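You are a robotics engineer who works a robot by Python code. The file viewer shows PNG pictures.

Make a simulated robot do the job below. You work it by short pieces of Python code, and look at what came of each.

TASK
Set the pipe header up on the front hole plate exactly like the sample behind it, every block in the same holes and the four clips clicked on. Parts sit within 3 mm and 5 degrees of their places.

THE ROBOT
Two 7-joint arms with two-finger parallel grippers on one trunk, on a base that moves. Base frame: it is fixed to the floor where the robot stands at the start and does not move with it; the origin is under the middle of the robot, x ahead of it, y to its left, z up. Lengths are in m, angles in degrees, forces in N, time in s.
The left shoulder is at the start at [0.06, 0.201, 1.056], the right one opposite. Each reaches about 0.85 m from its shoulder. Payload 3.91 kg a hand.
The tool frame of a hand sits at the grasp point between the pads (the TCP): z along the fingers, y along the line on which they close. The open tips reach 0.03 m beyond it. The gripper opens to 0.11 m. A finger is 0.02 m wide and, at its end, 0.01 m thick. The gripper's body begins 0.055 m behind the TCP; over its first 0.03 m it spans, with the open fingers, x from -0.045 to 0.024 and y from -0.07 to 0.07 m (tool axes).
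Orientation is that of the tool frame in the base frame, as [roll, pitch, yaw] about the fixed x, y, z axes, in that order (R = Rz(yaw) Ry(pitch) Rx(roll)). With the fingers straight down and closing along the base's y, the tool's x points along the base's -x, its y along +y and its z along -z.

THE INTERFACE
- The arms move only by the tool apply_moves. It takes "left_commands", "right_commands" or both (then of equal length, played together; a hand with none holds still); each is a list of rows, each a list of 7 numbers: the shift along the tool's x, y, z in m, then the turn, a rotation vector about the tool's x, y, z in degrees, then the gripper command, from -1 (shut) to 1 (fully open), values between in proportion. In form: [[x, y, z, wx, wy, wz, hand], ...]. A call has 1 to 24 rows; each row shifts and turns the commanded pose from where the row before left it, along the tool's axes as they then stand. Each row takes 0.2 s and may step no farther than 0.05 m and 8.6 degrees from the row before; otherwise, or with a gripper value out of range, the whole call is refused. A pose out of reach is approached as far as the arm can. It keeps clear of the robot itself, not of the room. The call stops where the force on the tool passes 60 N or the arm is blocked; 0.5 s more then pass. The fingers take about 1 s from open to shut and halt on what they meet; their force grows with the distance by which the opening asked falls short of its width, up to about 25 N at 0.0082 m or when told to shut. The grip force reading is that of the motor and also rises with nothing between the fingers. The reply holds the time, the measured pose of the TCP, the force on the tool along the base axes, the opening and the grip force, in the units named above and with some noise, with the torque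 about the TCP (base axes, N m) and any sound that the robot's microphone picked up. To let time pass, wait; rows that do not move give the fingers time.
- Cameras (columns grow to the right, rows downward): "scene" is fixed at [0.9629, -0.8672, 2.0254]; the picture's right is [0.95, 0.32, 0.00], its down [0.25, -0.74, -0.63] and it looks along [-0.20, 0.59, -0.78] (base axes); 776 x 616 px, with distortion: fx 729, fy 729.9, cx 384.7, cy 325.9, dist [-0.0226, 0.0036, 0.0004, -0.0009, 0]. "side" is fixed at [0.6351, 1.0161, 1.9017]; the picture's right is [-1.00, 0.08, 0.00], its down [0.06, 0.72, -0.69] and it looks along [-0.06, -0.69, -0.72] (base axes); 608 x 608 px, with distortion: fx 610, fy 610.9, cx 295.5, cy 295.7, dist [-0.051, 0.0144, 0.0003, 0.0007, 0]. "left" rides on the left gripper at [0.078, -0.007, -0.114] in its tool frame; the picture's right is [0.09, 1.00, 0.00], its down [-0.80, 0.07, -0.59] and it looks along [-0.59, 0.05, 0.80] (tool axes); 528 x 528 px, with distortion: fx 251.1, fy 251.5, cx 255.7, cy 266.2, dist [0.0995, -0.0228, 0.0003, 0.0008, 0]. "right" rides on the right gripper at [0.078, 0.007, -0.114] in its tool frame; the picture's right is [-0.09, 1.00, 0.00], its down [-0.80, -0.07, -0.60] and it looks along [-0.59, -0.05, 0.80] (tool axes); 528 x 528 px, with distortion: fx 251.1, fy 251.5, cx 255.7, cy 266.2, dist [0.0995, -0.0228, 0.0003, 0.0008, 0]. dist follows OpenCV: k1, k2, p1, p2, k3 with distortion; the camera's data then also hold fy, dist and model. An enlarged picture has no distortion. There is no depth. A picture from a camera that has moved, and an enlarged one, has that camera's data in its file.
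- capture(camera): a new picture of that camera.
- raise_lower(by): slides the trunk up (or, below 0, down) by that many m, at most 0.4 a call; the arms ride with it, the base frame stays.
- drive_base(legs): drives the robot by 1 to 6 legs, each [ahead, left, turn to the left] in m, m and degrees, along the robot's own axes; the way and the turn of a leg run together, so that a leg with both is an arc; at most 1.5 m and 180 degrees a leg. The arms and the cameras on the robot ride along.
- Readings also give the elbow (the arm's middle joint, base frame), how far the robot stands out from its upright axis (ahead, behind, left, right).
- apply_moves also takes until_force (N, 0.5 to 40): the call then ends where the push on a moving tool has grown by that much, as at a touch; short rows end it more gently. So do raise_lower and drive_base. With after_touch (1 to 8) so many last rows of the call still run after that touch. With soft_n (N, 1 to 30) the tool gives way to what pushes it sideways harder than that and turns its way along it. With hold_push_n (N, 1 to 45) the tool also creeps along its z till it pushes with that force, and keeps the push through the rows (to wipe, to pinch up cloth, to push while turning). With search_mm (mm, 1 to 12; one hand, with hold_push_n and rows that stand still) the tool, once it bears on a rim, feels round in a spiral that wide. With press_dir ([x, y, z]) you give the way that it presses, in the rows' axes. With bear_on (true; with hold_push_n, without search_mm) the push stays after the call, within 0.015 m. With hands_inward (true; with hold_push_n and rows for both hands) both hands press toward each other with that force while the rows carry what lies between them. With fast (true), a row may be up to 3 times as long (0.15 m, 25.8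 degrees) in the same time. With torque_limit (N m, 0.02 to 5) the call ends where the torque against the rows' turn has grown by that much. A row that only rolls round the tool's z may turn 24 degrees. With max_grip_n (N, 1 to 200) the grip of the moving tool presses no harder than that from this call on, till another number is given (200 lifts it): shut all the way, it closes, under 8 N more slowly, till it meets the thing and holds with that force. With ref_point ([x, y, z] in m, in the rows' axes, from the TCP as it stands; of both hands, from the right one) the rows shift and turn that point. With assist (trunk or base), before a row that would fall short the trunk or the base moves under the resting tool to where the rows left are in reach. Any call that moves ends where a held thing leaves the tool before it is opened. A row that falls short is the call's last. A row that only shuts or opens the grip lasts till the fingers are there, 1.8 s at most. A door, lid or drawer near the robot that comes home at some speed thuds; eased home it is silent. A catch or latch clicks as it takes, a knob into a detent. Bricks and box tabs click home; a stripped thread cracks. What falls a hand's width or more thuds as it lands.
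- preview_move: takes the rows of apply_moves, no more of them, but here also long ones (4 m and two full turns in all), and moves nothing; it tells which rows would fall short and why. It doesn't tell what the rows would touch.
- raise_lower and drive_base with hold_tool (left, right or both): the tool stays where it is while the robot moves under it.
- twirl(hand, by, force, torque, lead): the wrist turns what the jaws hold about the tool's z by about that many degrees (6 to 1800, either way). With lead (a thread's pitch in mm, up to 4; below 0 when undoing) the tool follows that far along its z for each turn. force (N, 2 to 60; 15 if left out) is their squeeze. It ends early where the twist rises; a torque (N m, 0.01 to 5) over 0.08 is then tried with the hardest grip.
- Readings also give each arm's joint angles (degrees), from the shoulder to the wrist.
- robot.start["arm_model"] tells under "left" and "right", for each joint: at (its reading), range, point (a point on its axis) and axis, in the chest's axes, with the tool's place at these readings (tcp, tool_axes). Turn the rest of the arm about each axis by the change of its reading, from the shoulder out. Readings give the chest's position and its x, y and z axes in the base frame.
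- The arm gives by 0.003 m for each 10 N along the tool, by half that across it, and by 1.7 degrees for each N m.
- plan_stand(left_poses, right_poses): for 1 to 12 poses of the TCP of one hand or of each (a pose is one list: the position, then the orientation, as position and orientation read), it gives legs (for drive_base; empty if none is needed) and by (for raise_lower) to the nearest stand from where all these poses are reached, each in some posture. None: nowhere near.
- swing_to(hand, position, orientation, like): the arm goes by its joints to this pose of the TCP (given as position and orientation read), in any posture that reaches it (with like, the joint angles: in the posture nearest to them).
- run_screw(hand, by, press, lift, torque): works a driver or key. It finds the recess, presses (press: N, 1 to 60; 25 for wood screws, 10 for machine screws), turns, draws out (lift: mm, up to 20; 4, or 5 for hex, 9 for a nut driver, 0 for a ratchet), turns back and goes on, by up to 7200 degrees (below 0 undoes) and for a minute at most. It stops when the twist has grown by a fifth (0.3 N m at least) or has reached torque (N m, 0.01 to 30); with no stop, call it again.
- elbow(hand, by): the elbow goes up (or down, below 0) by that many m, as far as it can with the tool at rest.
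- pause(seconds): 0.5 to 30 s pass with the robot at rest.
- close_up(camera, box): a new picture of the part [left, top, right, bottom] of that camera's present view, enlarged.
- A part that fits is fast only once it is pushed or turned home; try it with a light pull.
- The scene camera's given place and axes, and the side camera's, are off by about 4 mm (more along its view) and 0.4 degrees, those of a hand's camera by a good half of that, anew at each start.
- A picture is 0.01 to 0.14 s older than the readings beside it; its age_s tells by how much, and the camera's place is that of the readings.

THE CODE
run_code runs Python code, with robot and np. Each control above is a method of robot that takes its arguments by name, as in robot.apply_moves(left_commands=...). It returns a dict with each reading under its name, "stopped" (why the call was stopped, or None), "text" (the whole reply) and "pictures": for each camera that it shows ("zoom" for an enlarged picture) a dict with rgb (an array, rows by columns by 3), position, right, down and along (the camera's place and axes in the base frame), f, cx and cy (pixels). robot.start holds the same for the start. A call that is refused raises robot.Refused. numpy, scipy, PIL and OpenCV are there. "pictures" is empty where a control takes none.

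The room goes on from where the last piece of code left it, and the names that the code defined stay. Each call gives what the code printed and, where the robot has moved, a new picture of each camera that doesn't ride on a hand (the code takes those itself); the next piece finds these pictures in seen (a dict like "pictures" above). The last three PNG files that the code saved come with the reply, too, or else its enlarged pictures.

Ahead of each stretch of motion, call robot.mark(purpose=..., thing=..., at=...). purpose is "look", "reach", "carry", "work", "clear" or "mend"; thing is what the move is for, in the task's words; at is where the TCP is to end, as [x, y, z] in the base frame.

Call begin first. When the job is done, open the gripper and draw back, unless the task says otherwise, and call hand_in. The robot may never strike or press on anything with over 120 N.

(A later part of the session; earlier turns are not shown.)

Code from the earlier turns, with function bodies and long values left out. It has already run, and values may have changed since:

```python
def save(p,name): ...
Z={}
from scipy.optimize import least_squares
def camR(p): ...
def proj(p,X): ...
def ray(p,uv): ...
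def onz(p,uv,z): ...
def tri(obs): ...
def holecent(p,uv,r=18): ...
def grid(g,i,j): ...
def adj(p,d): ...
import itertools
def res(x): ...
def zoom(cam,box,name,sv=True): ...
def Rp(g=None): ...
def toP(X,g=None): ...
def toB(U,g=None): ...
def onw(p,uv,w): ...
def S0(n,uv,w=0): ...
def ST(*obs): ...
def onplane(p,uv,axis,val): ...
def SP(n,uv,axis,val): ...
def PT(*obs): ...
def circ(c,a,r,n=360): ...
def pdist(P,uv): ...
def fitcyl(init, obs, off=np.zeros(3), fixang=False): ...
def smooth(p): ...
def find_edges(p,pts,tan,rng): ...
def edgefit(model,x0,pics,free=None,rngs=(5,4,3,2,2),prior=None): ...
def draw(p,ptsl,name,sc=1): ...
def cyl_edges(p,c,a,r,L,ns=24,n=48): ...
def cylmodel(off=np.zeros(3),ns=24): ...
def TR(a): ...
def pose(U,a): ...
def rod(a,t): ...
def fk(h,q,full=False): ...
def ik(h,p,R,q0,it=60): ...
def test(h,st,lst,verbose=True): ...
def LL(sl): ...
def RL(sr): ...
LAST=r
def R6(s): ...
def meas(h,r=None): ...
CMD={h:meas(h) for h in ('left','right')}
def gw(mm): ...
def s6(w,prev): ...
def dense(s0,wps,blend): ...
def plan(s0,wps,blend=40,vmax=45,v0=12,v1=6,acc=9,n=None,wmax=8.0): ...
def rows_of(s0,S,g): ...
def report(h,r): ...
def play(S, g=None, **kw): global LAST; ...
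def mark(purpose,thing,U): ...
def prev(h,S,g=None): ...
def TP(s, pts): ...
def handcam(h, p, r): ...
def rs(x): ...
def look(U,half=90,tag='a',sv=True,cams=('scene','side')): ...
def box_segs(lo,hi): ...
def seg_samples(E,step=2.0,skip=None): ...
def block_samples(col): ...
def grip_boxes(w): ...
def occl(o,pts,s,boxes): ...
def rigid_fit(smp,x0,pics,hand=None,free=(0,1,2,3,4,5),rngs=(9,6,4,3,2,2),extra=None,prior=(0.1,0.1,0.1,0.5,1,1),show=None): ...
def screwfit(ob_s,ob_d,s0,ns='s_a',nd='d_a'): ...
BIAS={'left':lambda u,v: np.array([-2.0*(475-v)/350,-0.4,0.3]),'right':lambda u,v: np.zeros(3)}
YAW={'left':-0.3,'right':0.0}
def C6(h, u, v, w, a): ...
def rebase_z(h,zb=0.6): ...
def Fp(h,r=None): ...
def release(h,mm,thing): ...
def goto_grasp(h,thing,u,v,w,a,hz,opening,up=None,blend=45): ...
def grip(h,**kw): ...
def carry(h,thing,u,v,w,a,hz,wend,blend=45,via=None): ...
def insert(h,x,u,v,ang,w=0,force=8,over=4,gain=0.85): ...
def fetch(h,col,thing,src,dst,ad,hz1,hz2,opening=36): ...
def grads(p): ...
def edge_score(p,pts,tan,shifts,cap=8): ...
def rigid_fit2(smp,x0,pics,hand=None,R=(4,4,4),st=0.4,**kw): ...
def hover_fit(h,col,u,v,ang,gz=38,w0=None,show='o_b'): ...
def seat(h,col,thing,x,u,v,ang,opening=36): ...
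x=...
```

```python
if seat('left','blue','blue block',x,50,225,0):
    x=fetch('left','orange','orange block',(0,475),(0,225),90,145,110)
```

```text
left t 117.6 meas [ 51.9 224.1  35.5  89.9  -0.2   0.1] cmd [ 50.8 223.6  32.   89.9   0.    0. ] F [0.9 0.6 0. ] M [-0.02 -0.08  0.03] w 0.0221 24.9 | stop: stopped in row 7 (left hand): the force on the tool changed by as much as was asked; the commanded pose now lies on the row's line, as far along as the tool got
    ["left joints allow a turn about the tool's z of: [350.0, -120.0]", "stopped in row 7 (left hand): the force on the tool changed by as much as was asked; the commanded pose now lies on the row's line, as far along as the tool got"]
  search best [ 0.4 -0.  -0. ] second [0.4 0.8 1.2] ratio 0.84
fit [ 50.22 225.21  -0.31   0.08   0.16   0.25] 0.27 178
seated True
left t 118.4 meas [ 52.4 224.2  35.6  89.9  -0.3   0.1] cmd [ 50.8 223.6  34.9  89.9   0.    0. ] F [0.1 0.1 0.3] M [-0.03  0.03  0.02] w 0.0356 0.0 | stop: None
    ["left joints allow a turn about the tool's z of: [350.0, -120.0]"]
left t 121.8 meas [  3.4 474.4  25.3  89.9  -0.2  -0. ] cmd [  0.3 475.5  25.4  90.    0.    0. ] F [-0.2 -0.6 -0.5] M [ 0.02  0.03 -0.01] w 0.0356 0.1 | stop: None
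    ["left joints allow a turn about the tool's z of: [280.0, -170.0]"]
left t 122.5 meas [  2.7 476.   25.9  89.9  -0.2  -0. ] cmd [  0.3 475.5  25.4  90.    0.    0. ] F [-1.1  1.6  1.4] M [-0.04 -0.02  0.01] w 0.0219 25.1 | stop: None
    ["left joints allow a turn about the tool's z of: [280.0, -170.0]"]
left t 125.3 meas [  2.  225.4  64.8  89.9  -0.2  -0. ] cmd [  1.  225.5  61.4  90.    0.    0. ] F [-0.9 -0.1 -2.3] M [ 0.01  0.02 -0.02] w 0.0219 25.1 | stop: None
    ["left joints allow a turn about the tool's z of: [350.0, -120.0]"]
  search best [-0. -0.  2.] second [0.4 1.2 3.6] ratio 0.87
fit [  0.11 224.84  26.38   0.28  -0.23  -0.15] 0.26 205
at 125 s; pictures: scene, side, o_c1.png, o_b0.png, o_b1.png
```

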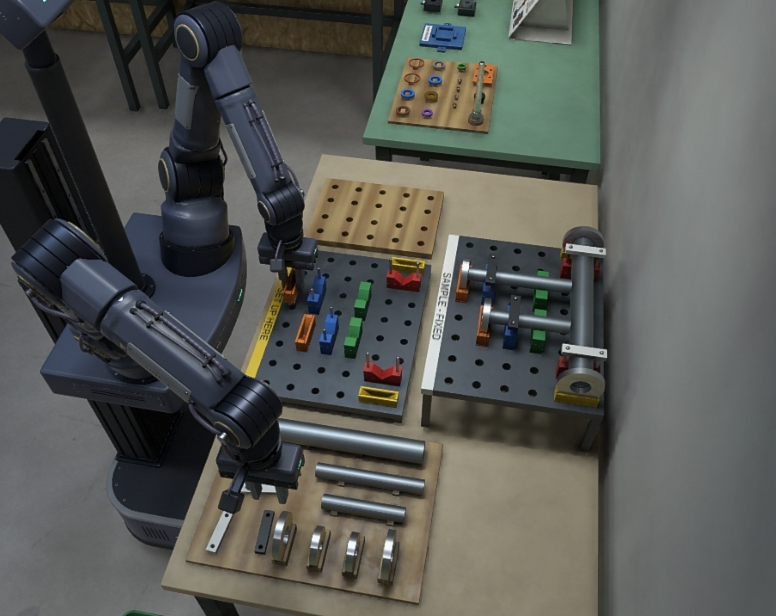

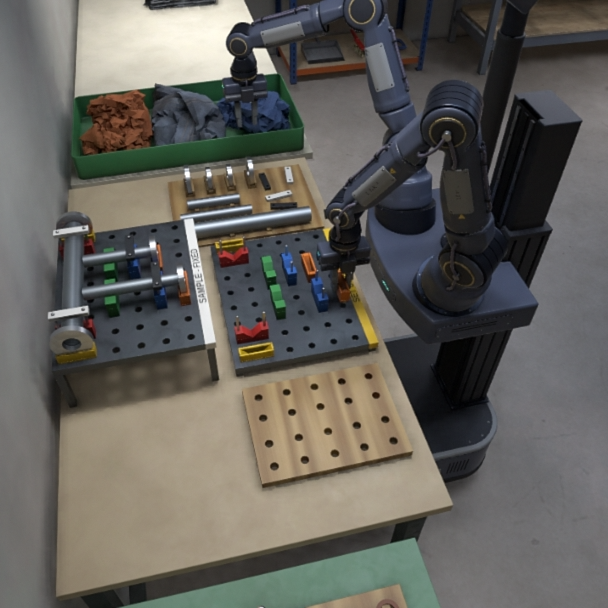

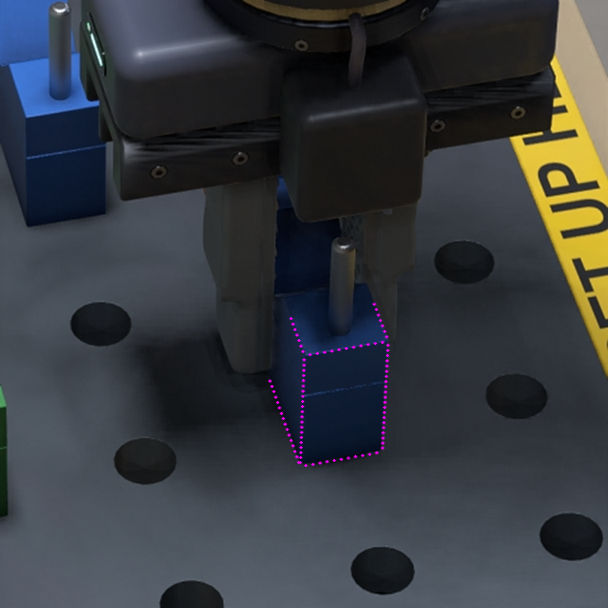

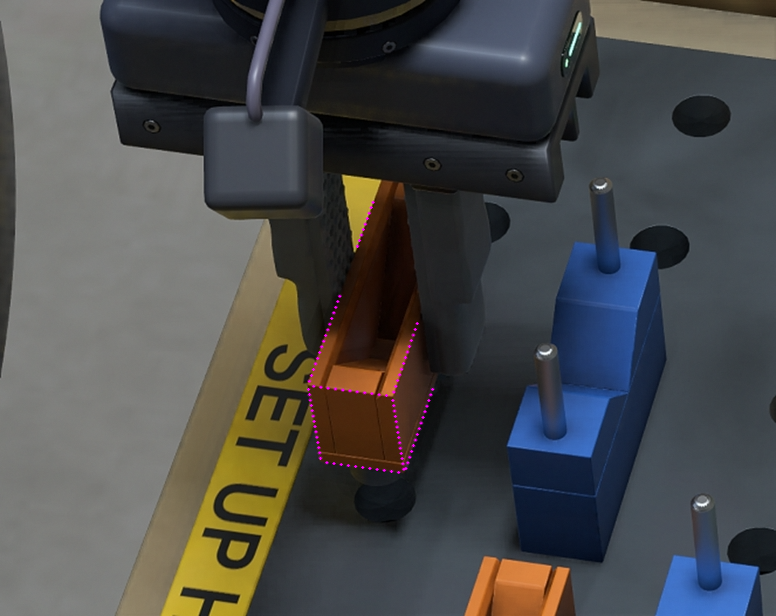

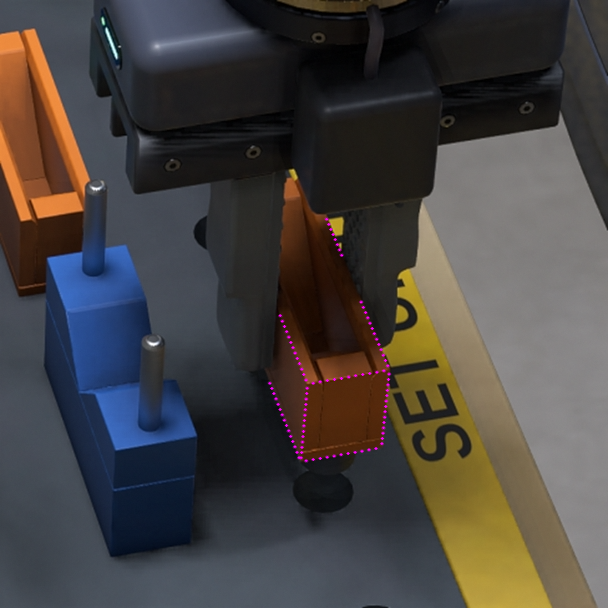

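```python
if seat('left','orange','orange block',x,0,225,0):
    c=CMD['left']; S=plan(c,[[c[0],c[1],150],[-50,620,190,90,0,0]],blend=50,v0=10,v1=6)
    mark('clear','blocks',[-50,620,190]); play({'left':S})
    print(LAST['left_joint angles'])
    PB={'g1':('green',150,125,0),'g2':('green',150,225,0),'r1':('red',225,50,90),'r2':('red',225,300,90),'y1':('yellow',225,0,90),'y2':('yellow',225,350,90),'b1':('blue',100,125,0),'b2':('blue',50,225,0),'o1':('orange',50,125,0),'o2':('orange',0,225,0)}
    BP={}
    for k,(col,u,v,a) in PB.items():
        pics=look([u,v,25],60,sv=False)
        y,e,n=rigid_fit2(block_samples(col),[u,v,0,a,0,0],pics,R=(1.6,1.6,0.8),free=(0,1,2,3)); BP[k]=y; print(k,np.round(y,2),round(e,2),n)
    look([120,-303,230],90)
```

```text
left t 127.4 meas [  3.  224.8  37.6  89.8  -0.1   0. ] cmd [  0.9 225.6  31.   89.8   0.    0. ] F [-0.6  1.  -2. ] M [ 0.01 -0.    0.01] w 0.0219 25.3 | stop: stopped in row 7 (left hand): the force on the tool changed by as much as was asked; the commanded pose now lies on the row's line, as far along as the tool got
    ["left joints allow a turn about the tool's z of: [350.0, -120.0]", "stopped in row 7 (left hand): the force on the tool changed by as much as was asked; the commanded pose now lies on the row's line, as far along as the tool got"]
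  search best [ 0.4 -0.   0.8] second [-0.   0.4 -0.4] ratio 0.92
fit [  0.21 224.67   0.4    0.16  -0.13  -0.18] 0.25 221
seated True
left t 128.3 meas [  3.5 226.3  38.3  89.9  -0.1   0.2] cmd [  0.9 225.6  37.   89.8   0.    0. ] F [-0.4  0.6  0.4] M [ 0.01 -0.02  0.  ] w 0.0364 0.0 | stop: None
    ["left joints allow a turn about the tool's z of: [350.0, -120.0]"]
left t 132.5 meas [-49.1 619.3 190.9  89.7   0.1  -0.1] cmd [-50. 620. 190.  90.   0.   0.] F [0.1 0.1 0.2] M [-0.01  0.03  0.03] w 0.0364 0.1 | stop: None
    ["left joints allow a turn about the tool's z of: [270.0, -110.0]"]
[-36.0, -22.7, -61.2, 109.7, -39.3, 75.6, 73.3]
  search best [0.4 0.4 0. ] second [ 0.4 -0.8  0.8] ratio 0.93
g1 [150.27 125.27  -0.1   -0.21   0.     0.  ] 0.53 305
  search best [-0.4 -0.  -0.4] second [-0.4  0.8  0.8] ratio 0.91
g2 [149.59 224.73  -0.14   0.03   0.     0.  ] 0.51 308
  search best [-0.4 -0.4  0. ] second [-0.4  0.8  0.8] ratio 0.84
r1 [224.61  49.68   0.32  90.03   0.     0.  ] 0.27 289
  search best [-0.4 -0.4  0. ] second [-0.4  0.8 -0.8] ratio 0.91
r2 [224.67 299.69   0.2   89.91   0.     0.  ] 0.27 289
  search best [-0.   0.4 -0.4] second [1.6 0.4 0. ] ratio 0.78
y1 [225.1    0.47  -0.2   89.99   0.     0.  ] 0.51 315
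  search best [-0.4  0.4 -0.4] second [ 1.2  0.4 -0.4] ratio 0.80
y2 [224.5  350.28  -0.25  89.97   0.     0.  ] 0.26 316
  search best [0.4 0.4 0. ] second [0.4 1.6 0.8] ratio 0.90
b1 [100.27 125.42  -0.13   0.1    0.     0.  ] 0.51 316
  search best [ 0.4 -0.   0. ] second [-0.  -1.2 -0.8] ratio 0.78
b2 [ 50.38 224.85  -0.03  -0.     0.     0.  ] 0.5 316
  search best [0.4 0.4 0.4] second [-0.   1.2 -0.8] ratio 0.92
o1 [ 50.33 125.01   0.31  -0.2    0.     0.  ] 0.29 346
  search best [ 0.4 -0.   0.4] second [-0.   0.4 -0.8] ratio 0.89
o2 [  0.36 224.92   0.14   0.01   0.     0.  ] 0.28 376
at 133 s; pictures: scene, side, o_c1.png, s_a.png, d_a.png
```

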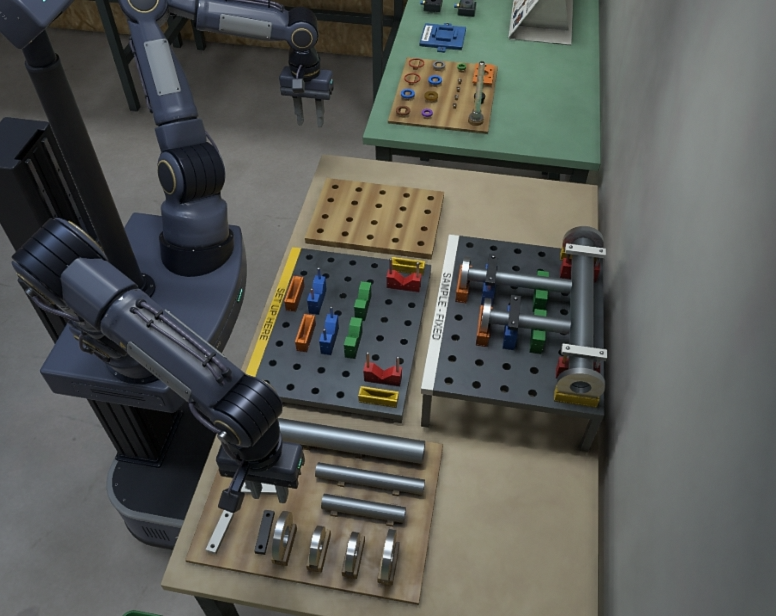

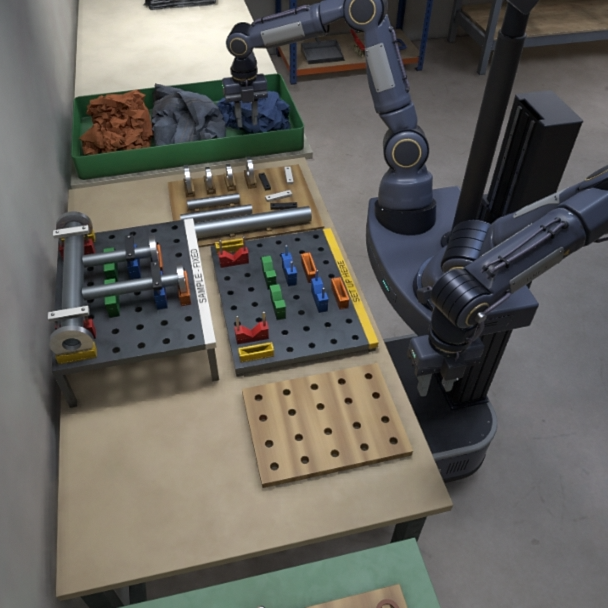

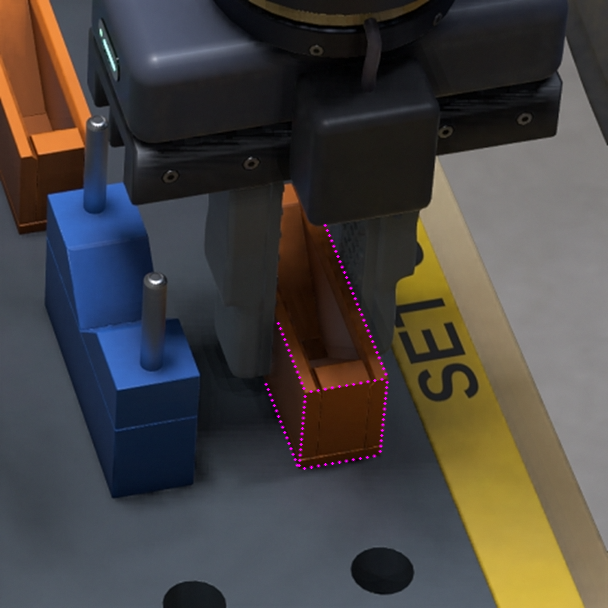

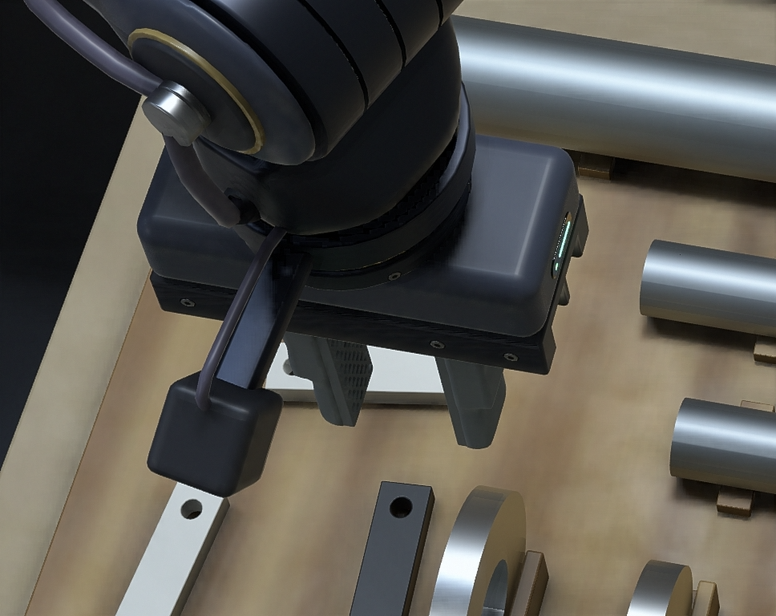

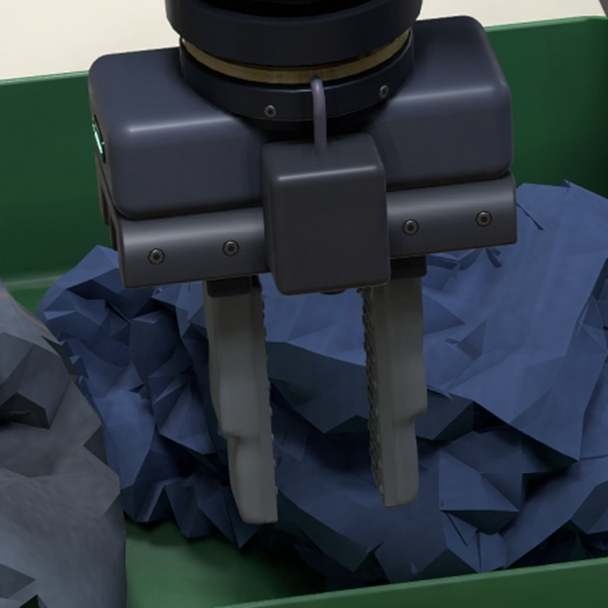

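```python
SCR=np.array([[23.66,45.99,-65.11],[23.66,25.27,-65.11],[23.66,-25.27,-65.11],[23.66,-45.99,-65.11]]); SCB=SCR*[-1,-1,1]
def screwfit(obs,s0):
    def rs(s):
        r=[]
        for n,pts,uvs in obs:
            for P_,uv in zip(pts,uvs):
                if uv is not None: r+=list(proj(Z[n],toB(TP(s,P_)))[0]-uv)
        return np.r_[r,s[4]*8,s[5]*8]
    s=least_squares(rs,s0); return s.x,np.round(s.fun,1)
sR,e=screwfit([('s_a',SCR,[(188,302),None,(437,345),(511,357)]),('d_a',SCB,[(156,256),(231,247),(410,227),(484,218)])],CMD['right']); print(np.round(sR,2),e,meas('right'))
p=robot.capture(camera='right')['pictures']['right']; Z['r_a']=p; save(p,'r_a.png')
look([225,0,15],45,'y')
```

```text
[ 119.47 -303.56  199.57   90.16   -0.03   -0.01] [-1.5  0.7 -0.1 -0.8 -0.5 -0.6 -0.6  0.4 -1.2  0.7  0.2 -0.3 -0.4  0.1 -0.2 -0. ] [ 122.3337 -301.4798  198.939    90.1899    0.        0.    ]
at 133 s; pictures: r_a.png, s_y.png, d_y.png
```

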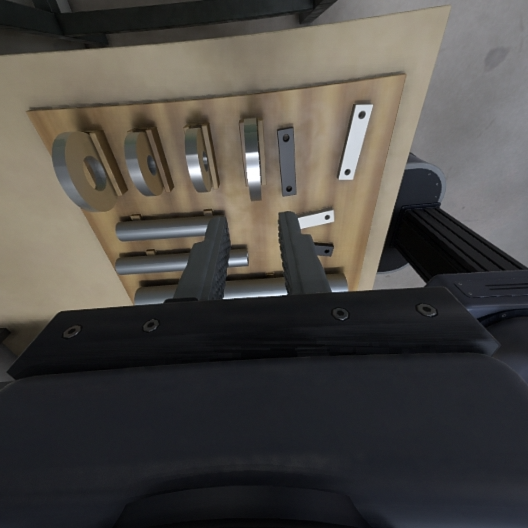

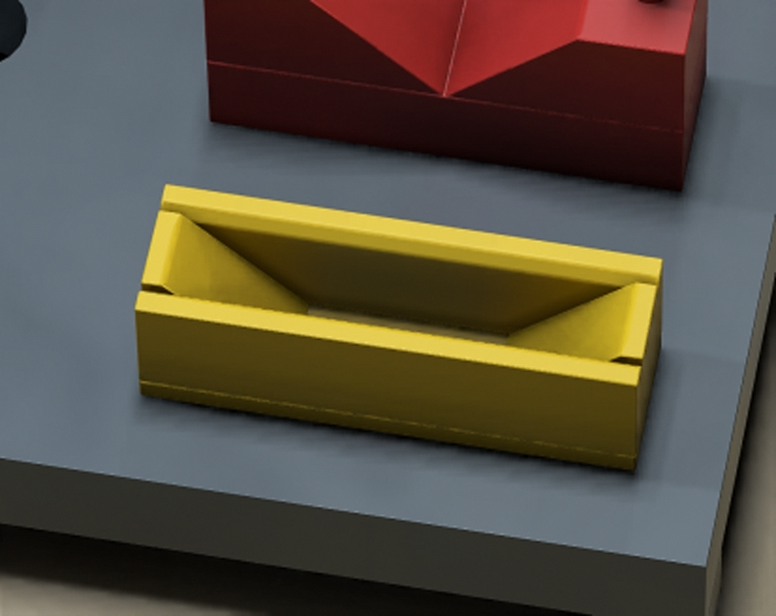

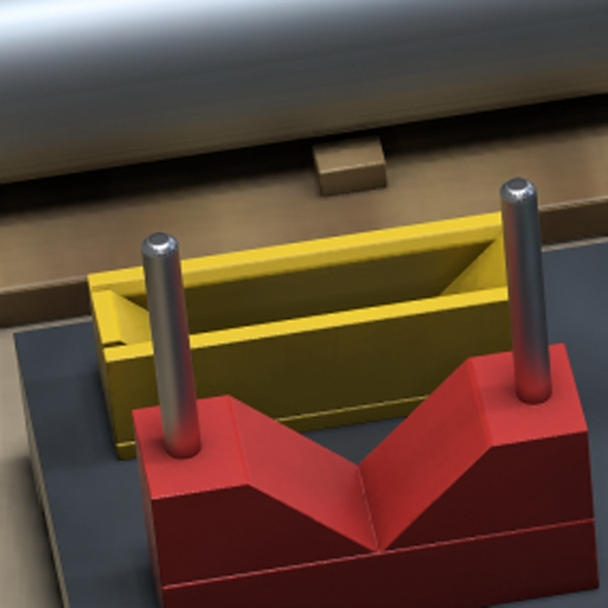

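```python
def axis_of(x): 
    a,t=np.radians(x[3]),np.radians(x[4]); return np.array([np.cos(a)*np.cos(t),np.sin(a)*np.cos(t),np.sin(t)])
def cyl_fit(x0,r,L,pics,hand=None,R=(4,4,4),st=0.4,ns=24,show='o_b',free=(0,1,2,3,4),keep=None,rngs=(3,2,2),prior=(0.1,0.1,0.1,0.5,0.5),quiet=False):
    x0=np.array(x0,float); masks={}; sc=0
    sh=np.array(list(itertools.product(*[np.arange(-a,a+1e-6,st) for a in R])))
    for p in pics:
        pts,tan=cyl_edges(p,x0[:3],axis_of(x0),r,L,ns,64); v=np.ones(len(pts),bool)
        if hand is not None: v&=~occl(toP(p['position']),pts,hand[0],grip_boxes(hand[1]))
        if keep is not None: v&=keep(p,pts)
        uv=proj(p,toB(pts)); H,W=p['rgb'].shape[:2]; v&=(uv[:,0]>8)&(uv[:,0]<W-9)&(uv[:,1]>8)&(uv[:,1]<H-9)
        masks[id(p)]=v
        if v.sum(): sc=sc+edge_score(p,pts[v],tan[v],sh)
    k=np.argmax(sc); far=np.linalg.norm(sh-sh[k],axis=1)>1.3
    if not quiet: print('  search best',np.round(sh[k],1),'second',np.round(sh[far][np.argmax(sc[far])],1),'ratio %.2f'%(sc[far].max()/sc[k]))
    x1=x0.copy(); x1[:3]+=sh[k]
    def m(p,x):
        pts,tan=cyl_edges(p,x[:3],axis_of(x),r,L,ns,64); v=masks[id(p)]; return pts[v],tan[v]
    pics=[p for p in pics if masks[id(p)].sum()]
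    x,e,n=edgefit(m,x1,pics,free=list(free),rngs=rngs,prior=prior)
    if show:
        for k,p in enumerate(pics): draw(p,[m(p,x)[0]],'%s%d.png'%(show,k))
    print('fit',np.round(x,2),round(e,2),n); return x
BIAS['right']=lambda u,v: np.array([-0.5,-0.5,-0.4]); YAW['right']=-0.15
t=C6('right',120,-303.4,59,90)
S=plan(CMD['right'],[t],v0=10,v1=4); mark('reach','big flange',[120,-303.4,59]); r=play({'right':S})
r=grip('right')
if 0.010<r['right_gripper_width']<0.0135 and np.abs(Fp('right')).max()<10:
    r=carry('right','big flange',225,0,110,0,165,86)
    pics=look([225,0,70],75,sv=False)
    x=cyl_fit([225,0,70,90,0],40,12,pics,hand=(np.array([225,0,110,0,0,0.]),12),ns=3)
```

```text
right t 135.0 meas [ 122.3 -303.1   60.1   90.2    0.     0. ] cmd [ 120.5 -302.9   59.4   89.8    0.     0. ] F [-0.5 -0.4 -0.1] M [-0.01 -0.01 -0.01] w 0.03 0.0 | stop: None
    ["right joints allow a turn about the tool's z of: [340.0, -70.0]"]
right t 135.8 meas [ 122.6 -302.    58.6   90.2    0.     0.1] cmd [ 120.5 -302.9   59.4   89.8    0.     0. ] F [ 1.3 -0.5  0.3] M [ 0.03 -0.02  0.  ] w 0.0119 25.0 | stop: None
    ["right joints allow a turn about the tool's z of: [340.0, -70.0]"]
right t 139.9 meas [227.5  -0.  110.    0.1  -0.    0.1] cmd [225.5   0.5 110.4  -0.2   0.    0. ] F [ 1.2  0.1 -2.8] M [-0.02 -0.02  0.01] w 0.0119 25.0 | stop: None
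    ["right joints allow a turn about the tool's z of: [210.0, -210.0]"]
  search best [-2.4 -0.4 -0. ] second [-2.4  0.4  1.2] ratio 0.75
fit [222.65  -0.62  70.21  90.12  -0.08] 0.26 179
at 140 s; pictures: scene, side, o_b0.png, o_b1.png
```

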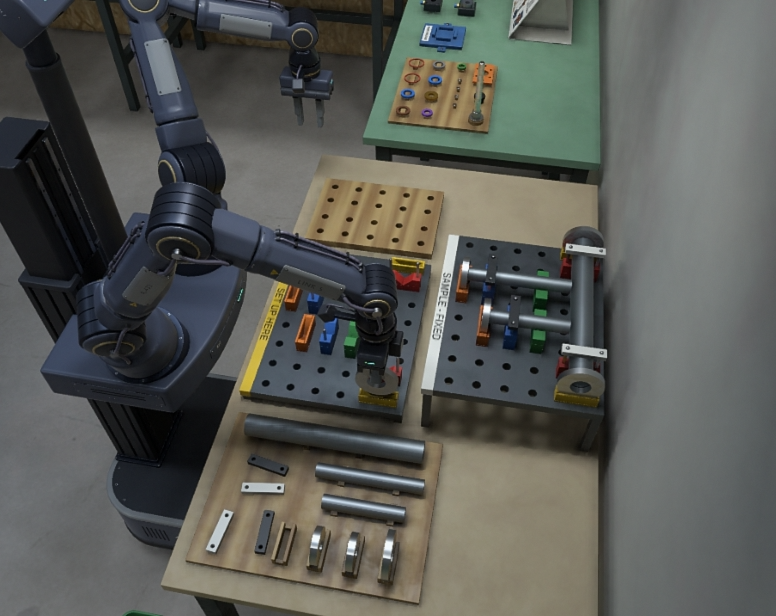

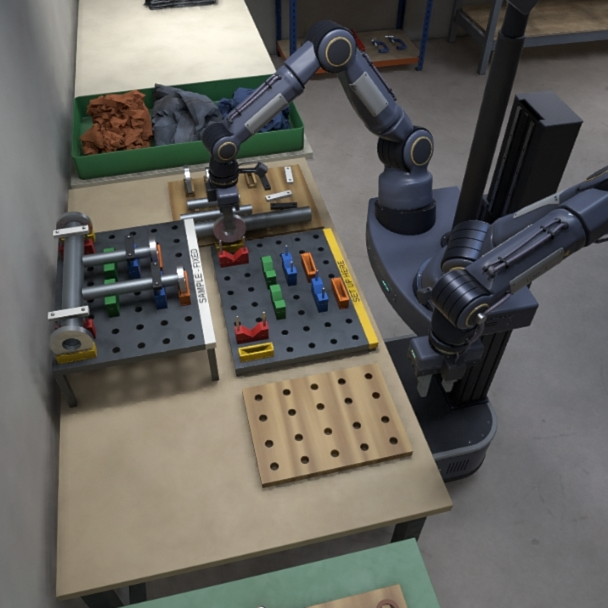

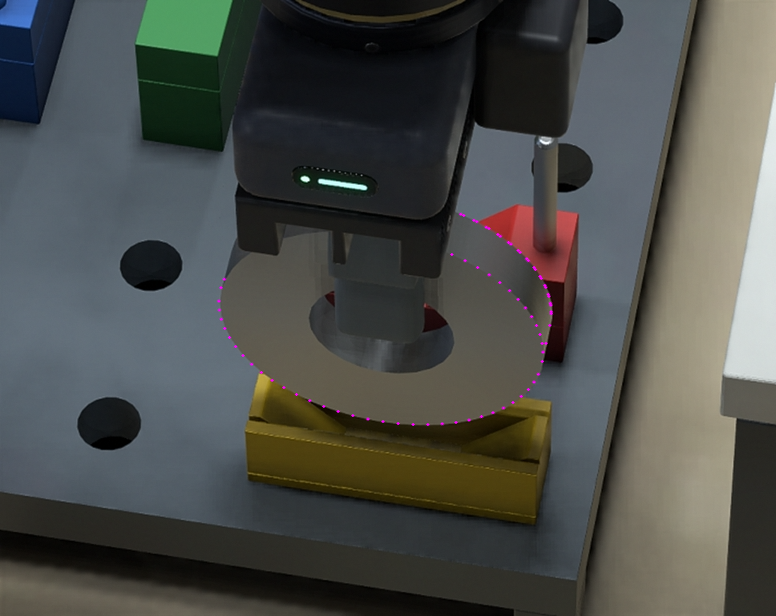

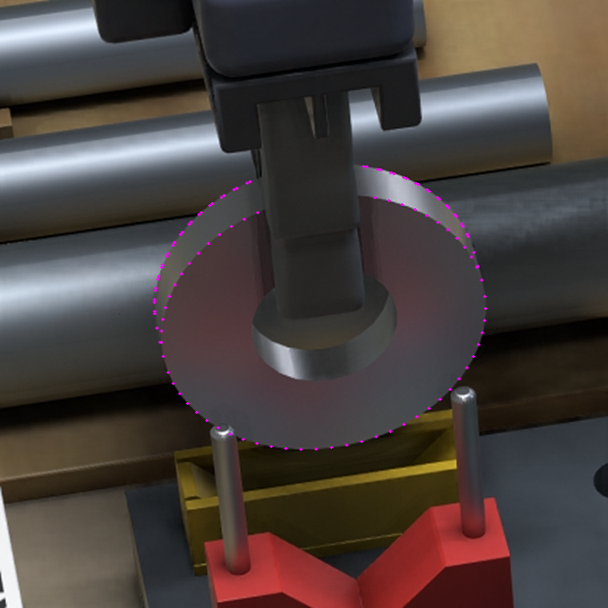

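```python
r=insert('right',x,225.1,0.2,90,w=46,force=7,over=4,gain=0.9)
pics=look([225,0,50],75,sv=False)
y=cyl_fit([225,0,46,90,0],40,12,pics,hand=(np.array([225,0,86,0,0,0.]),12),ns=3,keep=lambda p,P:P[:,2]>26,show='o_c')
```

```text
right t 142.0 meas [228.6   0.9  85.9   0.1  -0.    0.1] cmd [227.7   1.2  82.2  -0.3   0.    0. ] F [-0.3 -0.1 -2.6] M [ 0.01 -0.02  0.03] w 0.0119 24.9 | stop: stopped in row 7 (right hand): the force on the tool changed by as much as was asked; the commanded pose now lies on the row's line, as far along as the tool got
    ["right joints allow a turn about the tool's z of: [210.0, -210.0]", "stopped in row 7 (right hand): the force on the tool changed by as much as was asked; the commanded pose now lies on the row's line, as far along as the tool got"]
  search best [ 0.4  0.8 -0.4] second [-0.   1.6  0.8] ratio 0.82
fit [225.17   0.69  45.72  90.15   0.15] 0.24 134
at 142 s; pictures: scene, side, o_c0.png, o_c1.png
```

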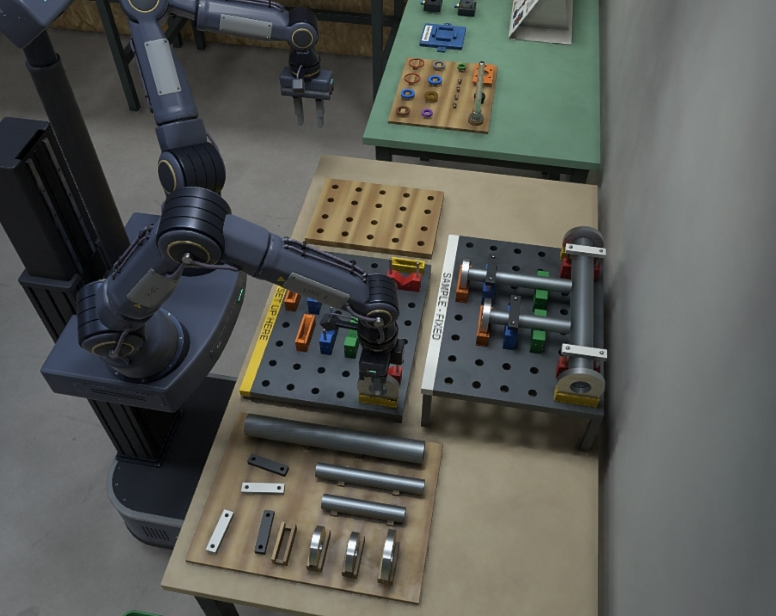

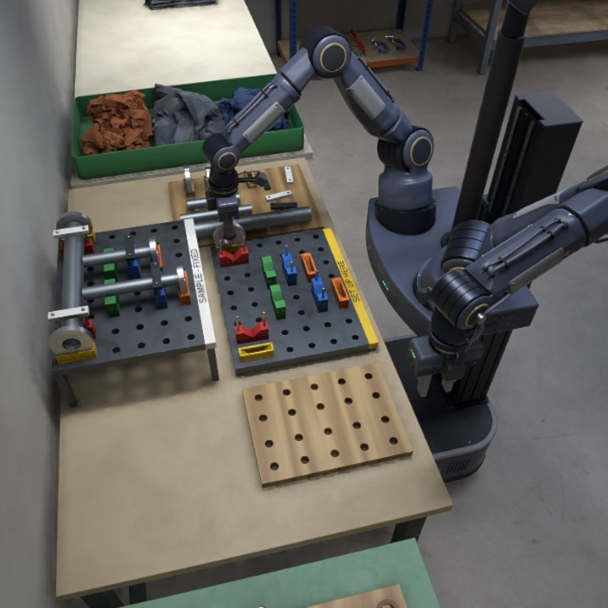

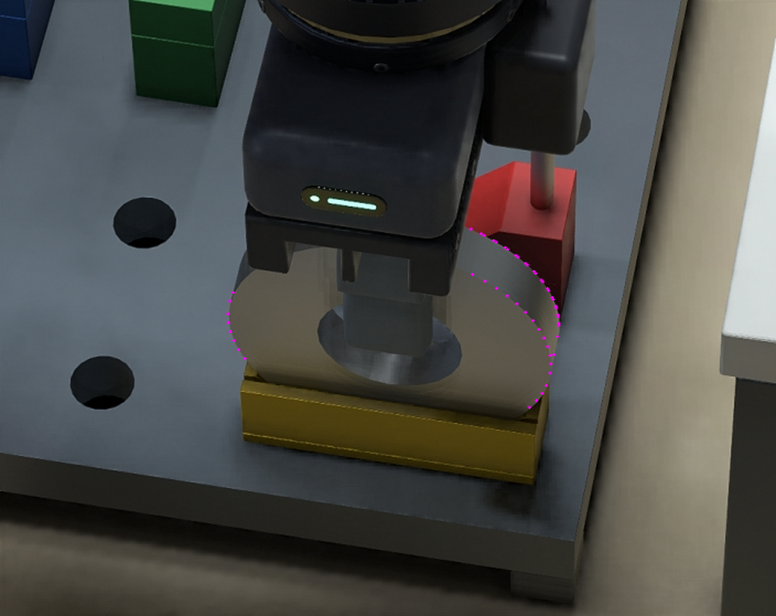

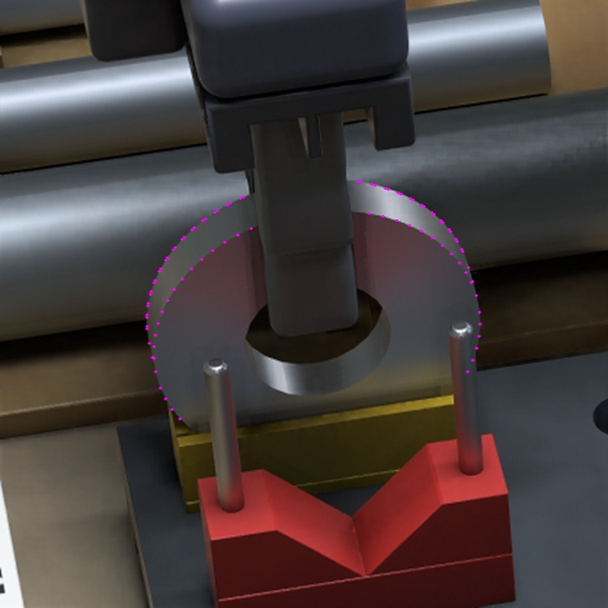

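```python
z1=meas('right')[2]; release('right',30,'big flange'); CMD['right'][2]=(z1+meas('right')[2])/2+0.2
r=goto_grasp('right','big flange',300,-303.4,59,90,165,30,blend=35)
r=grip('right')
if 0.010<r['right_gripper_width']<0.0135 and np.abs(Fp('right')).max()<12:
    c=CMD['right']; t=C6('right',226.5,350,110,0)
    S=plan(c,[[c[0],c[1],180],[228,-20,180,45],t[:2]+[180]+t[3:],t],blend=45,v0=6,v1=5); print(len(S)); prev('right',S)
```

```text
right t 143.4 meas [227.    1.1  85.8  -0.2   0.    0. ] cmd [227.7   1.2  85.3  -0.3   0.    0. ] F [ 0.1  0.7 -0.5] M [-0.01  0.   -0.02] w 0.0298 0.0 | stop: None
    ["right joints allow a turn about the tool's z of: [210.0, -210.0]"]
right t 148.4 meas [ 302.3 -304.5   58.4   90.    -0.1    0.1] cmd [ 300.5 -302.9   59.4   89.8    0.     0. ] F [-1.3 -0.   1.1] M [0.01 0.03 0.01] w 0.0298 0.0 | stop: None
    ["right joints allow a turn about the tool's z of: [300.0, -70.0]"]
right t 149.1 meas [ 302.8 -304.2   58.7   90.    -0.1    0.1] cmd [ 300.5 -302.9   59.4   89.8    0.     0. ] F [0.9 0.4 0. ] M [ 0.01 -0.    0.04] w 0.0116 25.2 | stop: None
    ["right joints allow a turn about the tool's z of: [300.0, -70.0]"]
23
every row is in reach
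at 149 s; pictures: scene, side
```

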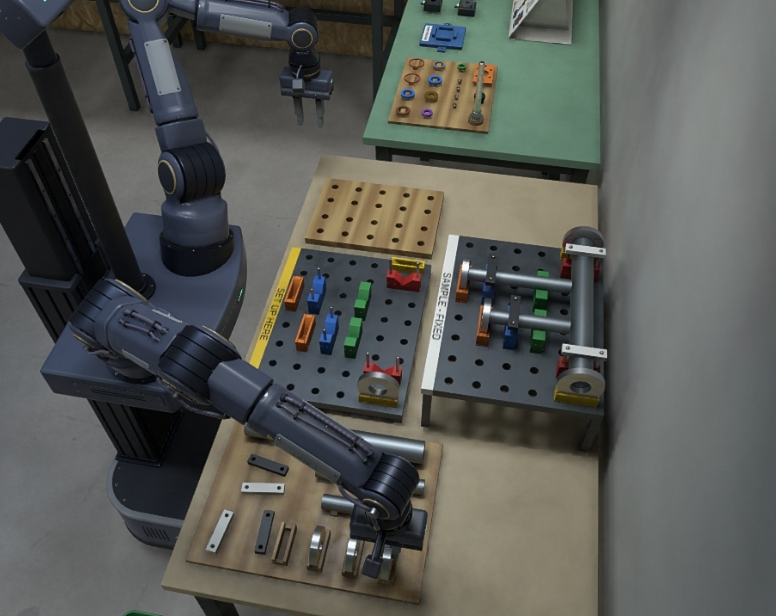

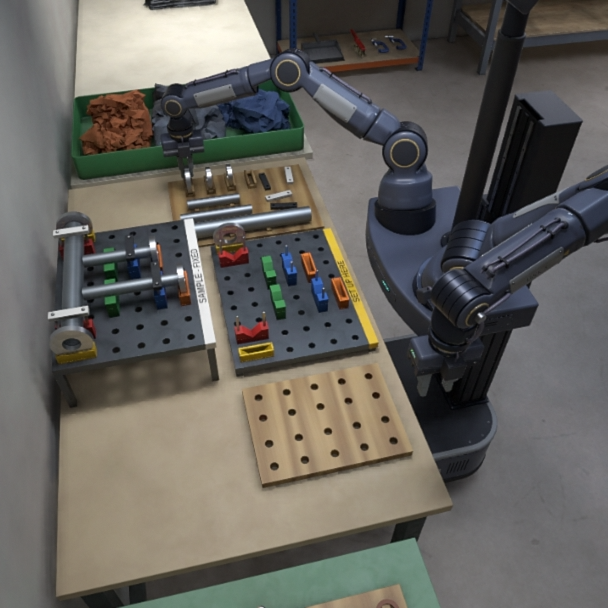

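```python
mark('carry','big flange',[225,350,86]); r=play({'right':S}); print(r['right_joint angles'],r['chest position'])
pics=look([225,350,70],75,sv=False)
x=cyl_fit([225,350,70,90,0],40,12,pics,hand=(np.array([225,350,110,0,0,0.]),12),ns=3,R=(5,5,5),st=0.5)
```

```text
right t 154.8 meas [227.1 348.8 110.9   0.1  -0.    0.1] cmd [227.  350.5 110.4  -0.2   0.    0. ] F [-0.2 -0.5 -3.4] M [-0.    0.04 -0.02] w 0.0117 25.1 | stop: None
    ["right joints allow a turn about the tool's z of: [140.0, -220.0]"]
[-44.2, 75.8, -8.3, 36.3, -6.8, 81.4, 42.8] [0.1627, -0.0698, 1.0571]
  search best [ 0.5 -1.  -0.5] second [ 0.5 -2.   0.5] ratio 0.76
fit [225.49 348.79  69.72  90.11   0.03] 0.24 181
at 155 s; pictures: scene, side, o_b0.png, o_b1.png
```

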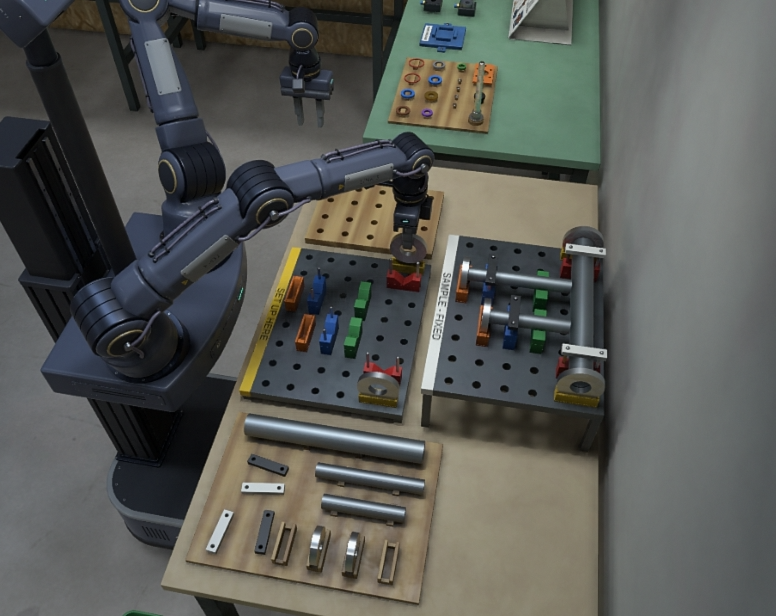

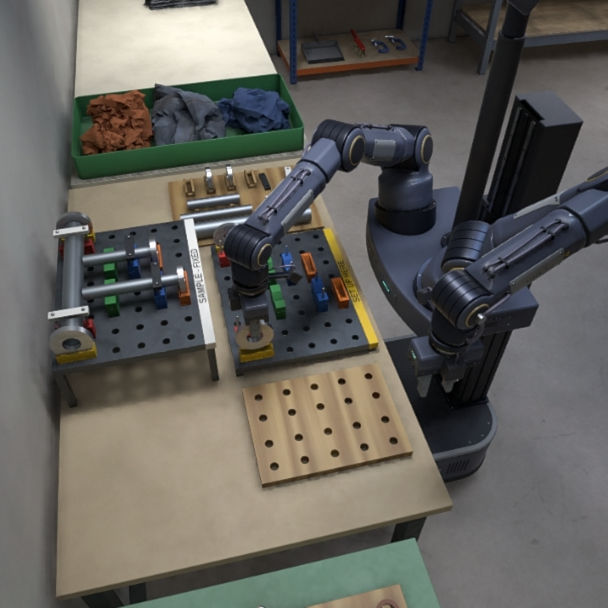

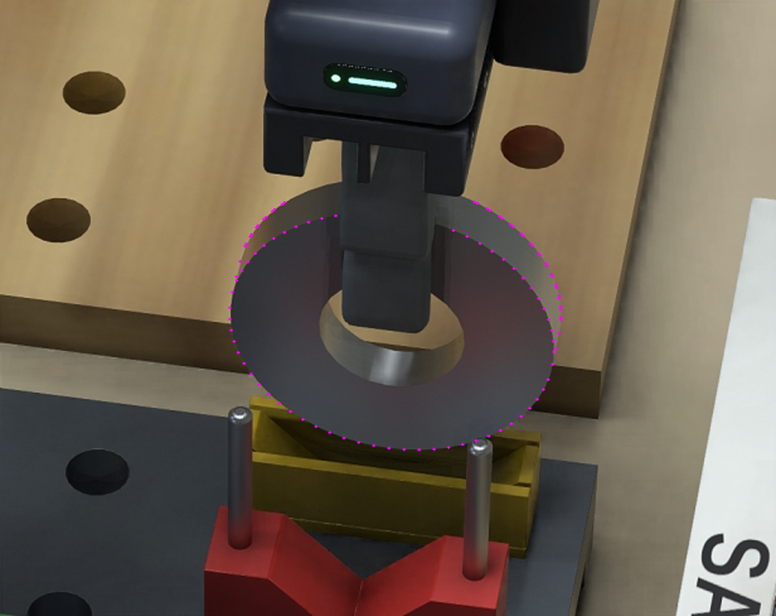

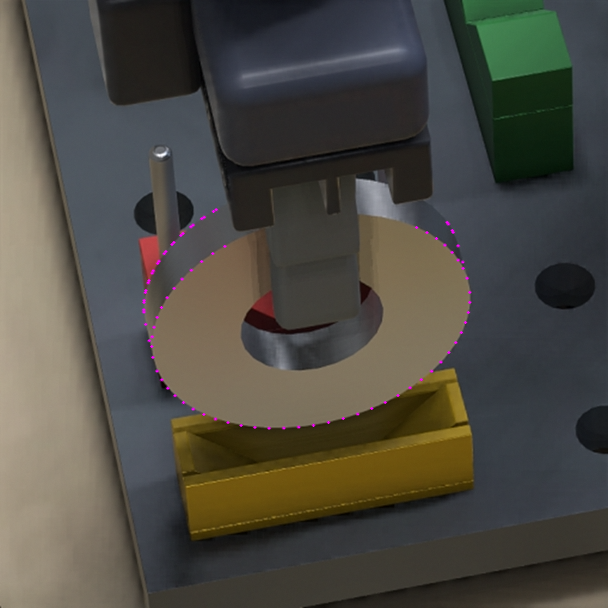

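```python
r=insert('right',x,224.6,350.6,90,w=46,force=7,over=4,gain=0.95)
pics=look([225,350,50],75,sv=False)
y=cyl_fit([225,350,46,90,0],40,12,pics,hand=(np.array([225,350,86,0,0,0.]),12),ns=3,keep=lambda p,P:P[:,2]>26,show='o_c')
```

```text
right t 156.3 meas [227.6 350.9  86.1   0.1   0.1   0.1] cmd [226.2 352.2  82.7  -0.3   0.    0. ] F [-1.1 -0.1  2. ] M [-0.03  0.07  0.  ] w 0.0117 24.9 | stop: None
    ["right joints allow a turn about the tool's z of: [140.0, -230.0]"]
  search best [ 0.4  0.8 -0.4] second [ 0.4 -0.4  0.4] ratio 0.76
fit [225.28 350.85  45.5   90.14   0.14] 0.23 137
at 156 s; pictures: scene, side, o_c0.png, o_c1.png
```

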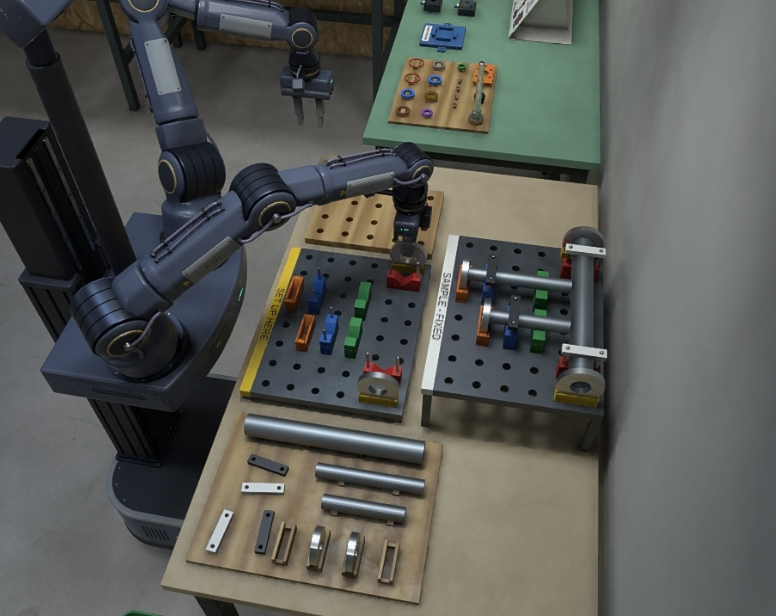

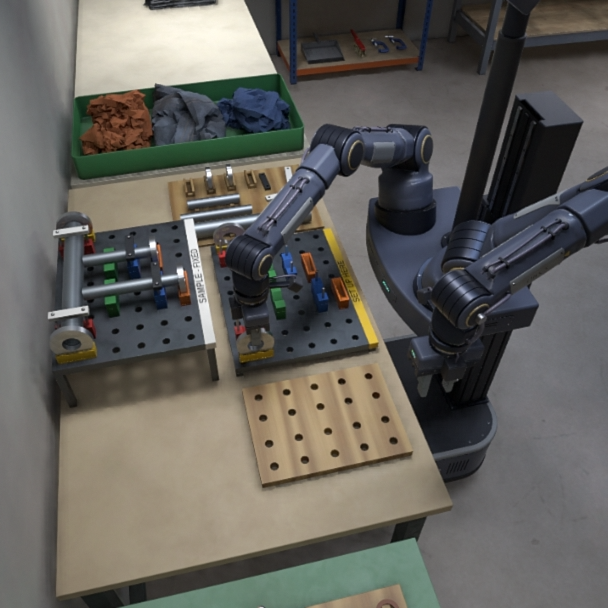

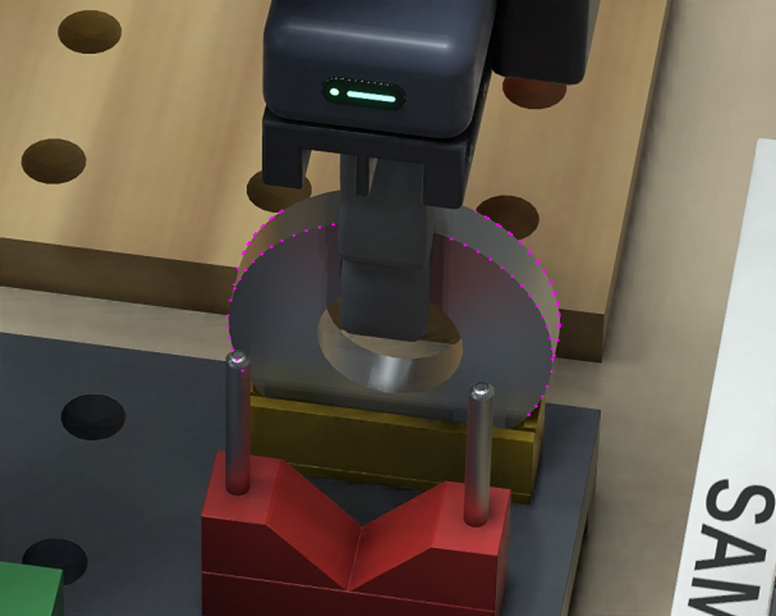

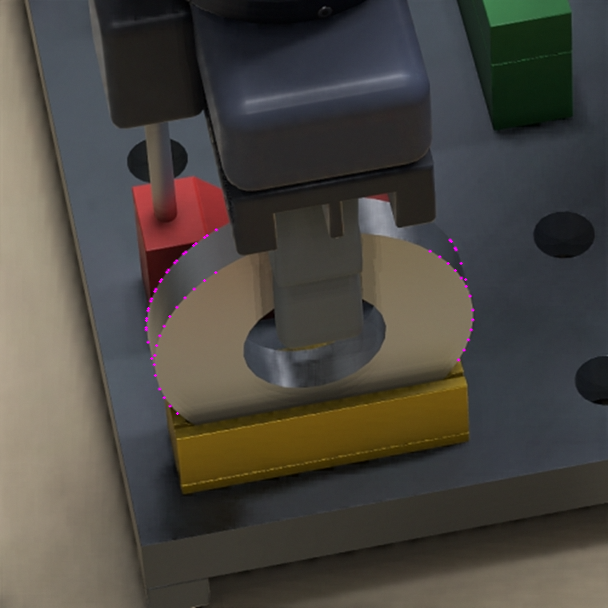

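```python
release('right',30,'big flange')
r=goto_grasp('right','small flange',180,-306.5,46,90,162,30,blend=32)
r=grip('right')
if 0.010<r['right_gripper_width']<0.0135 and np.abs(Fp('right')).max()<12:
    r=carry('right','small flange',0,225,104,90,165,81)
    pics=look([0,225,70],70,sv=False)
    x=cyl_fit([0,225,69,0,0],32,12,pics,hand=(np.array([0,225,104,90,0,0.]),12),ns=3,R=(5,5,5),st=0.5)
```

```text
right t 157.9 meas [226.7 350.9  85.8   0.1   0.1   0.1] cmd [226.2 352.2  82.7  -0.3   0.    0. ] F [-0.1  0.2  0.5] M [ 0.02 -0.01  0.  ] w 0.0299 0.0 | stop: None
    ["right joints allow a turn about the tool's z of: [140.0, -230.0]"]
right t 163.7 meas [ 182.5 -304.8   45.    89.8   -0.3   -0.1] cmd [ 180.5 -306.    46.4   89.8    0.     0. ] F [-0.2  0.1 -0.2] M [-0.    0.04  0.02] w 0.0299 0.0 | stop: None
    ["right joints allow a turn about the tool's z of: [330.0, -70.0]"]
right t 164.5 meas [ 182.6 -303.2   45.    89.9   -0.3    0. ] cmd [ 180.5 -306.    46.4   89.8    0.     0. ] F [-0.3 -0.6  0.1] M [0.01 0.05 0.  ] w 0.0119 25.1 | stop: None
    ["right joints allow a turn about the tool's z of: [330.0, -70.0]"]
right t 169.5 meas [  1.  225.  103.8  89.8  -0.2  -0.1] cmd [  0.5 225.5 104.4  89.8   0.    0. ] F [-0.3  0.2 -2.7] M [-0.03  0.02  0.01] w 0.0119 25.5 | stop: None
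    ["right joints allow a turn about the tool's z of: [240.0, -180.0]"]
  search best [-1. -2.  1.] second [-1. -1.  0.] ratio 0.86
fit [ -1.09 223.08  69.73   0.34   0.02] 0.25 167
at 170 s; pictures: scene, side, o_b0.png, o_b1.png
```

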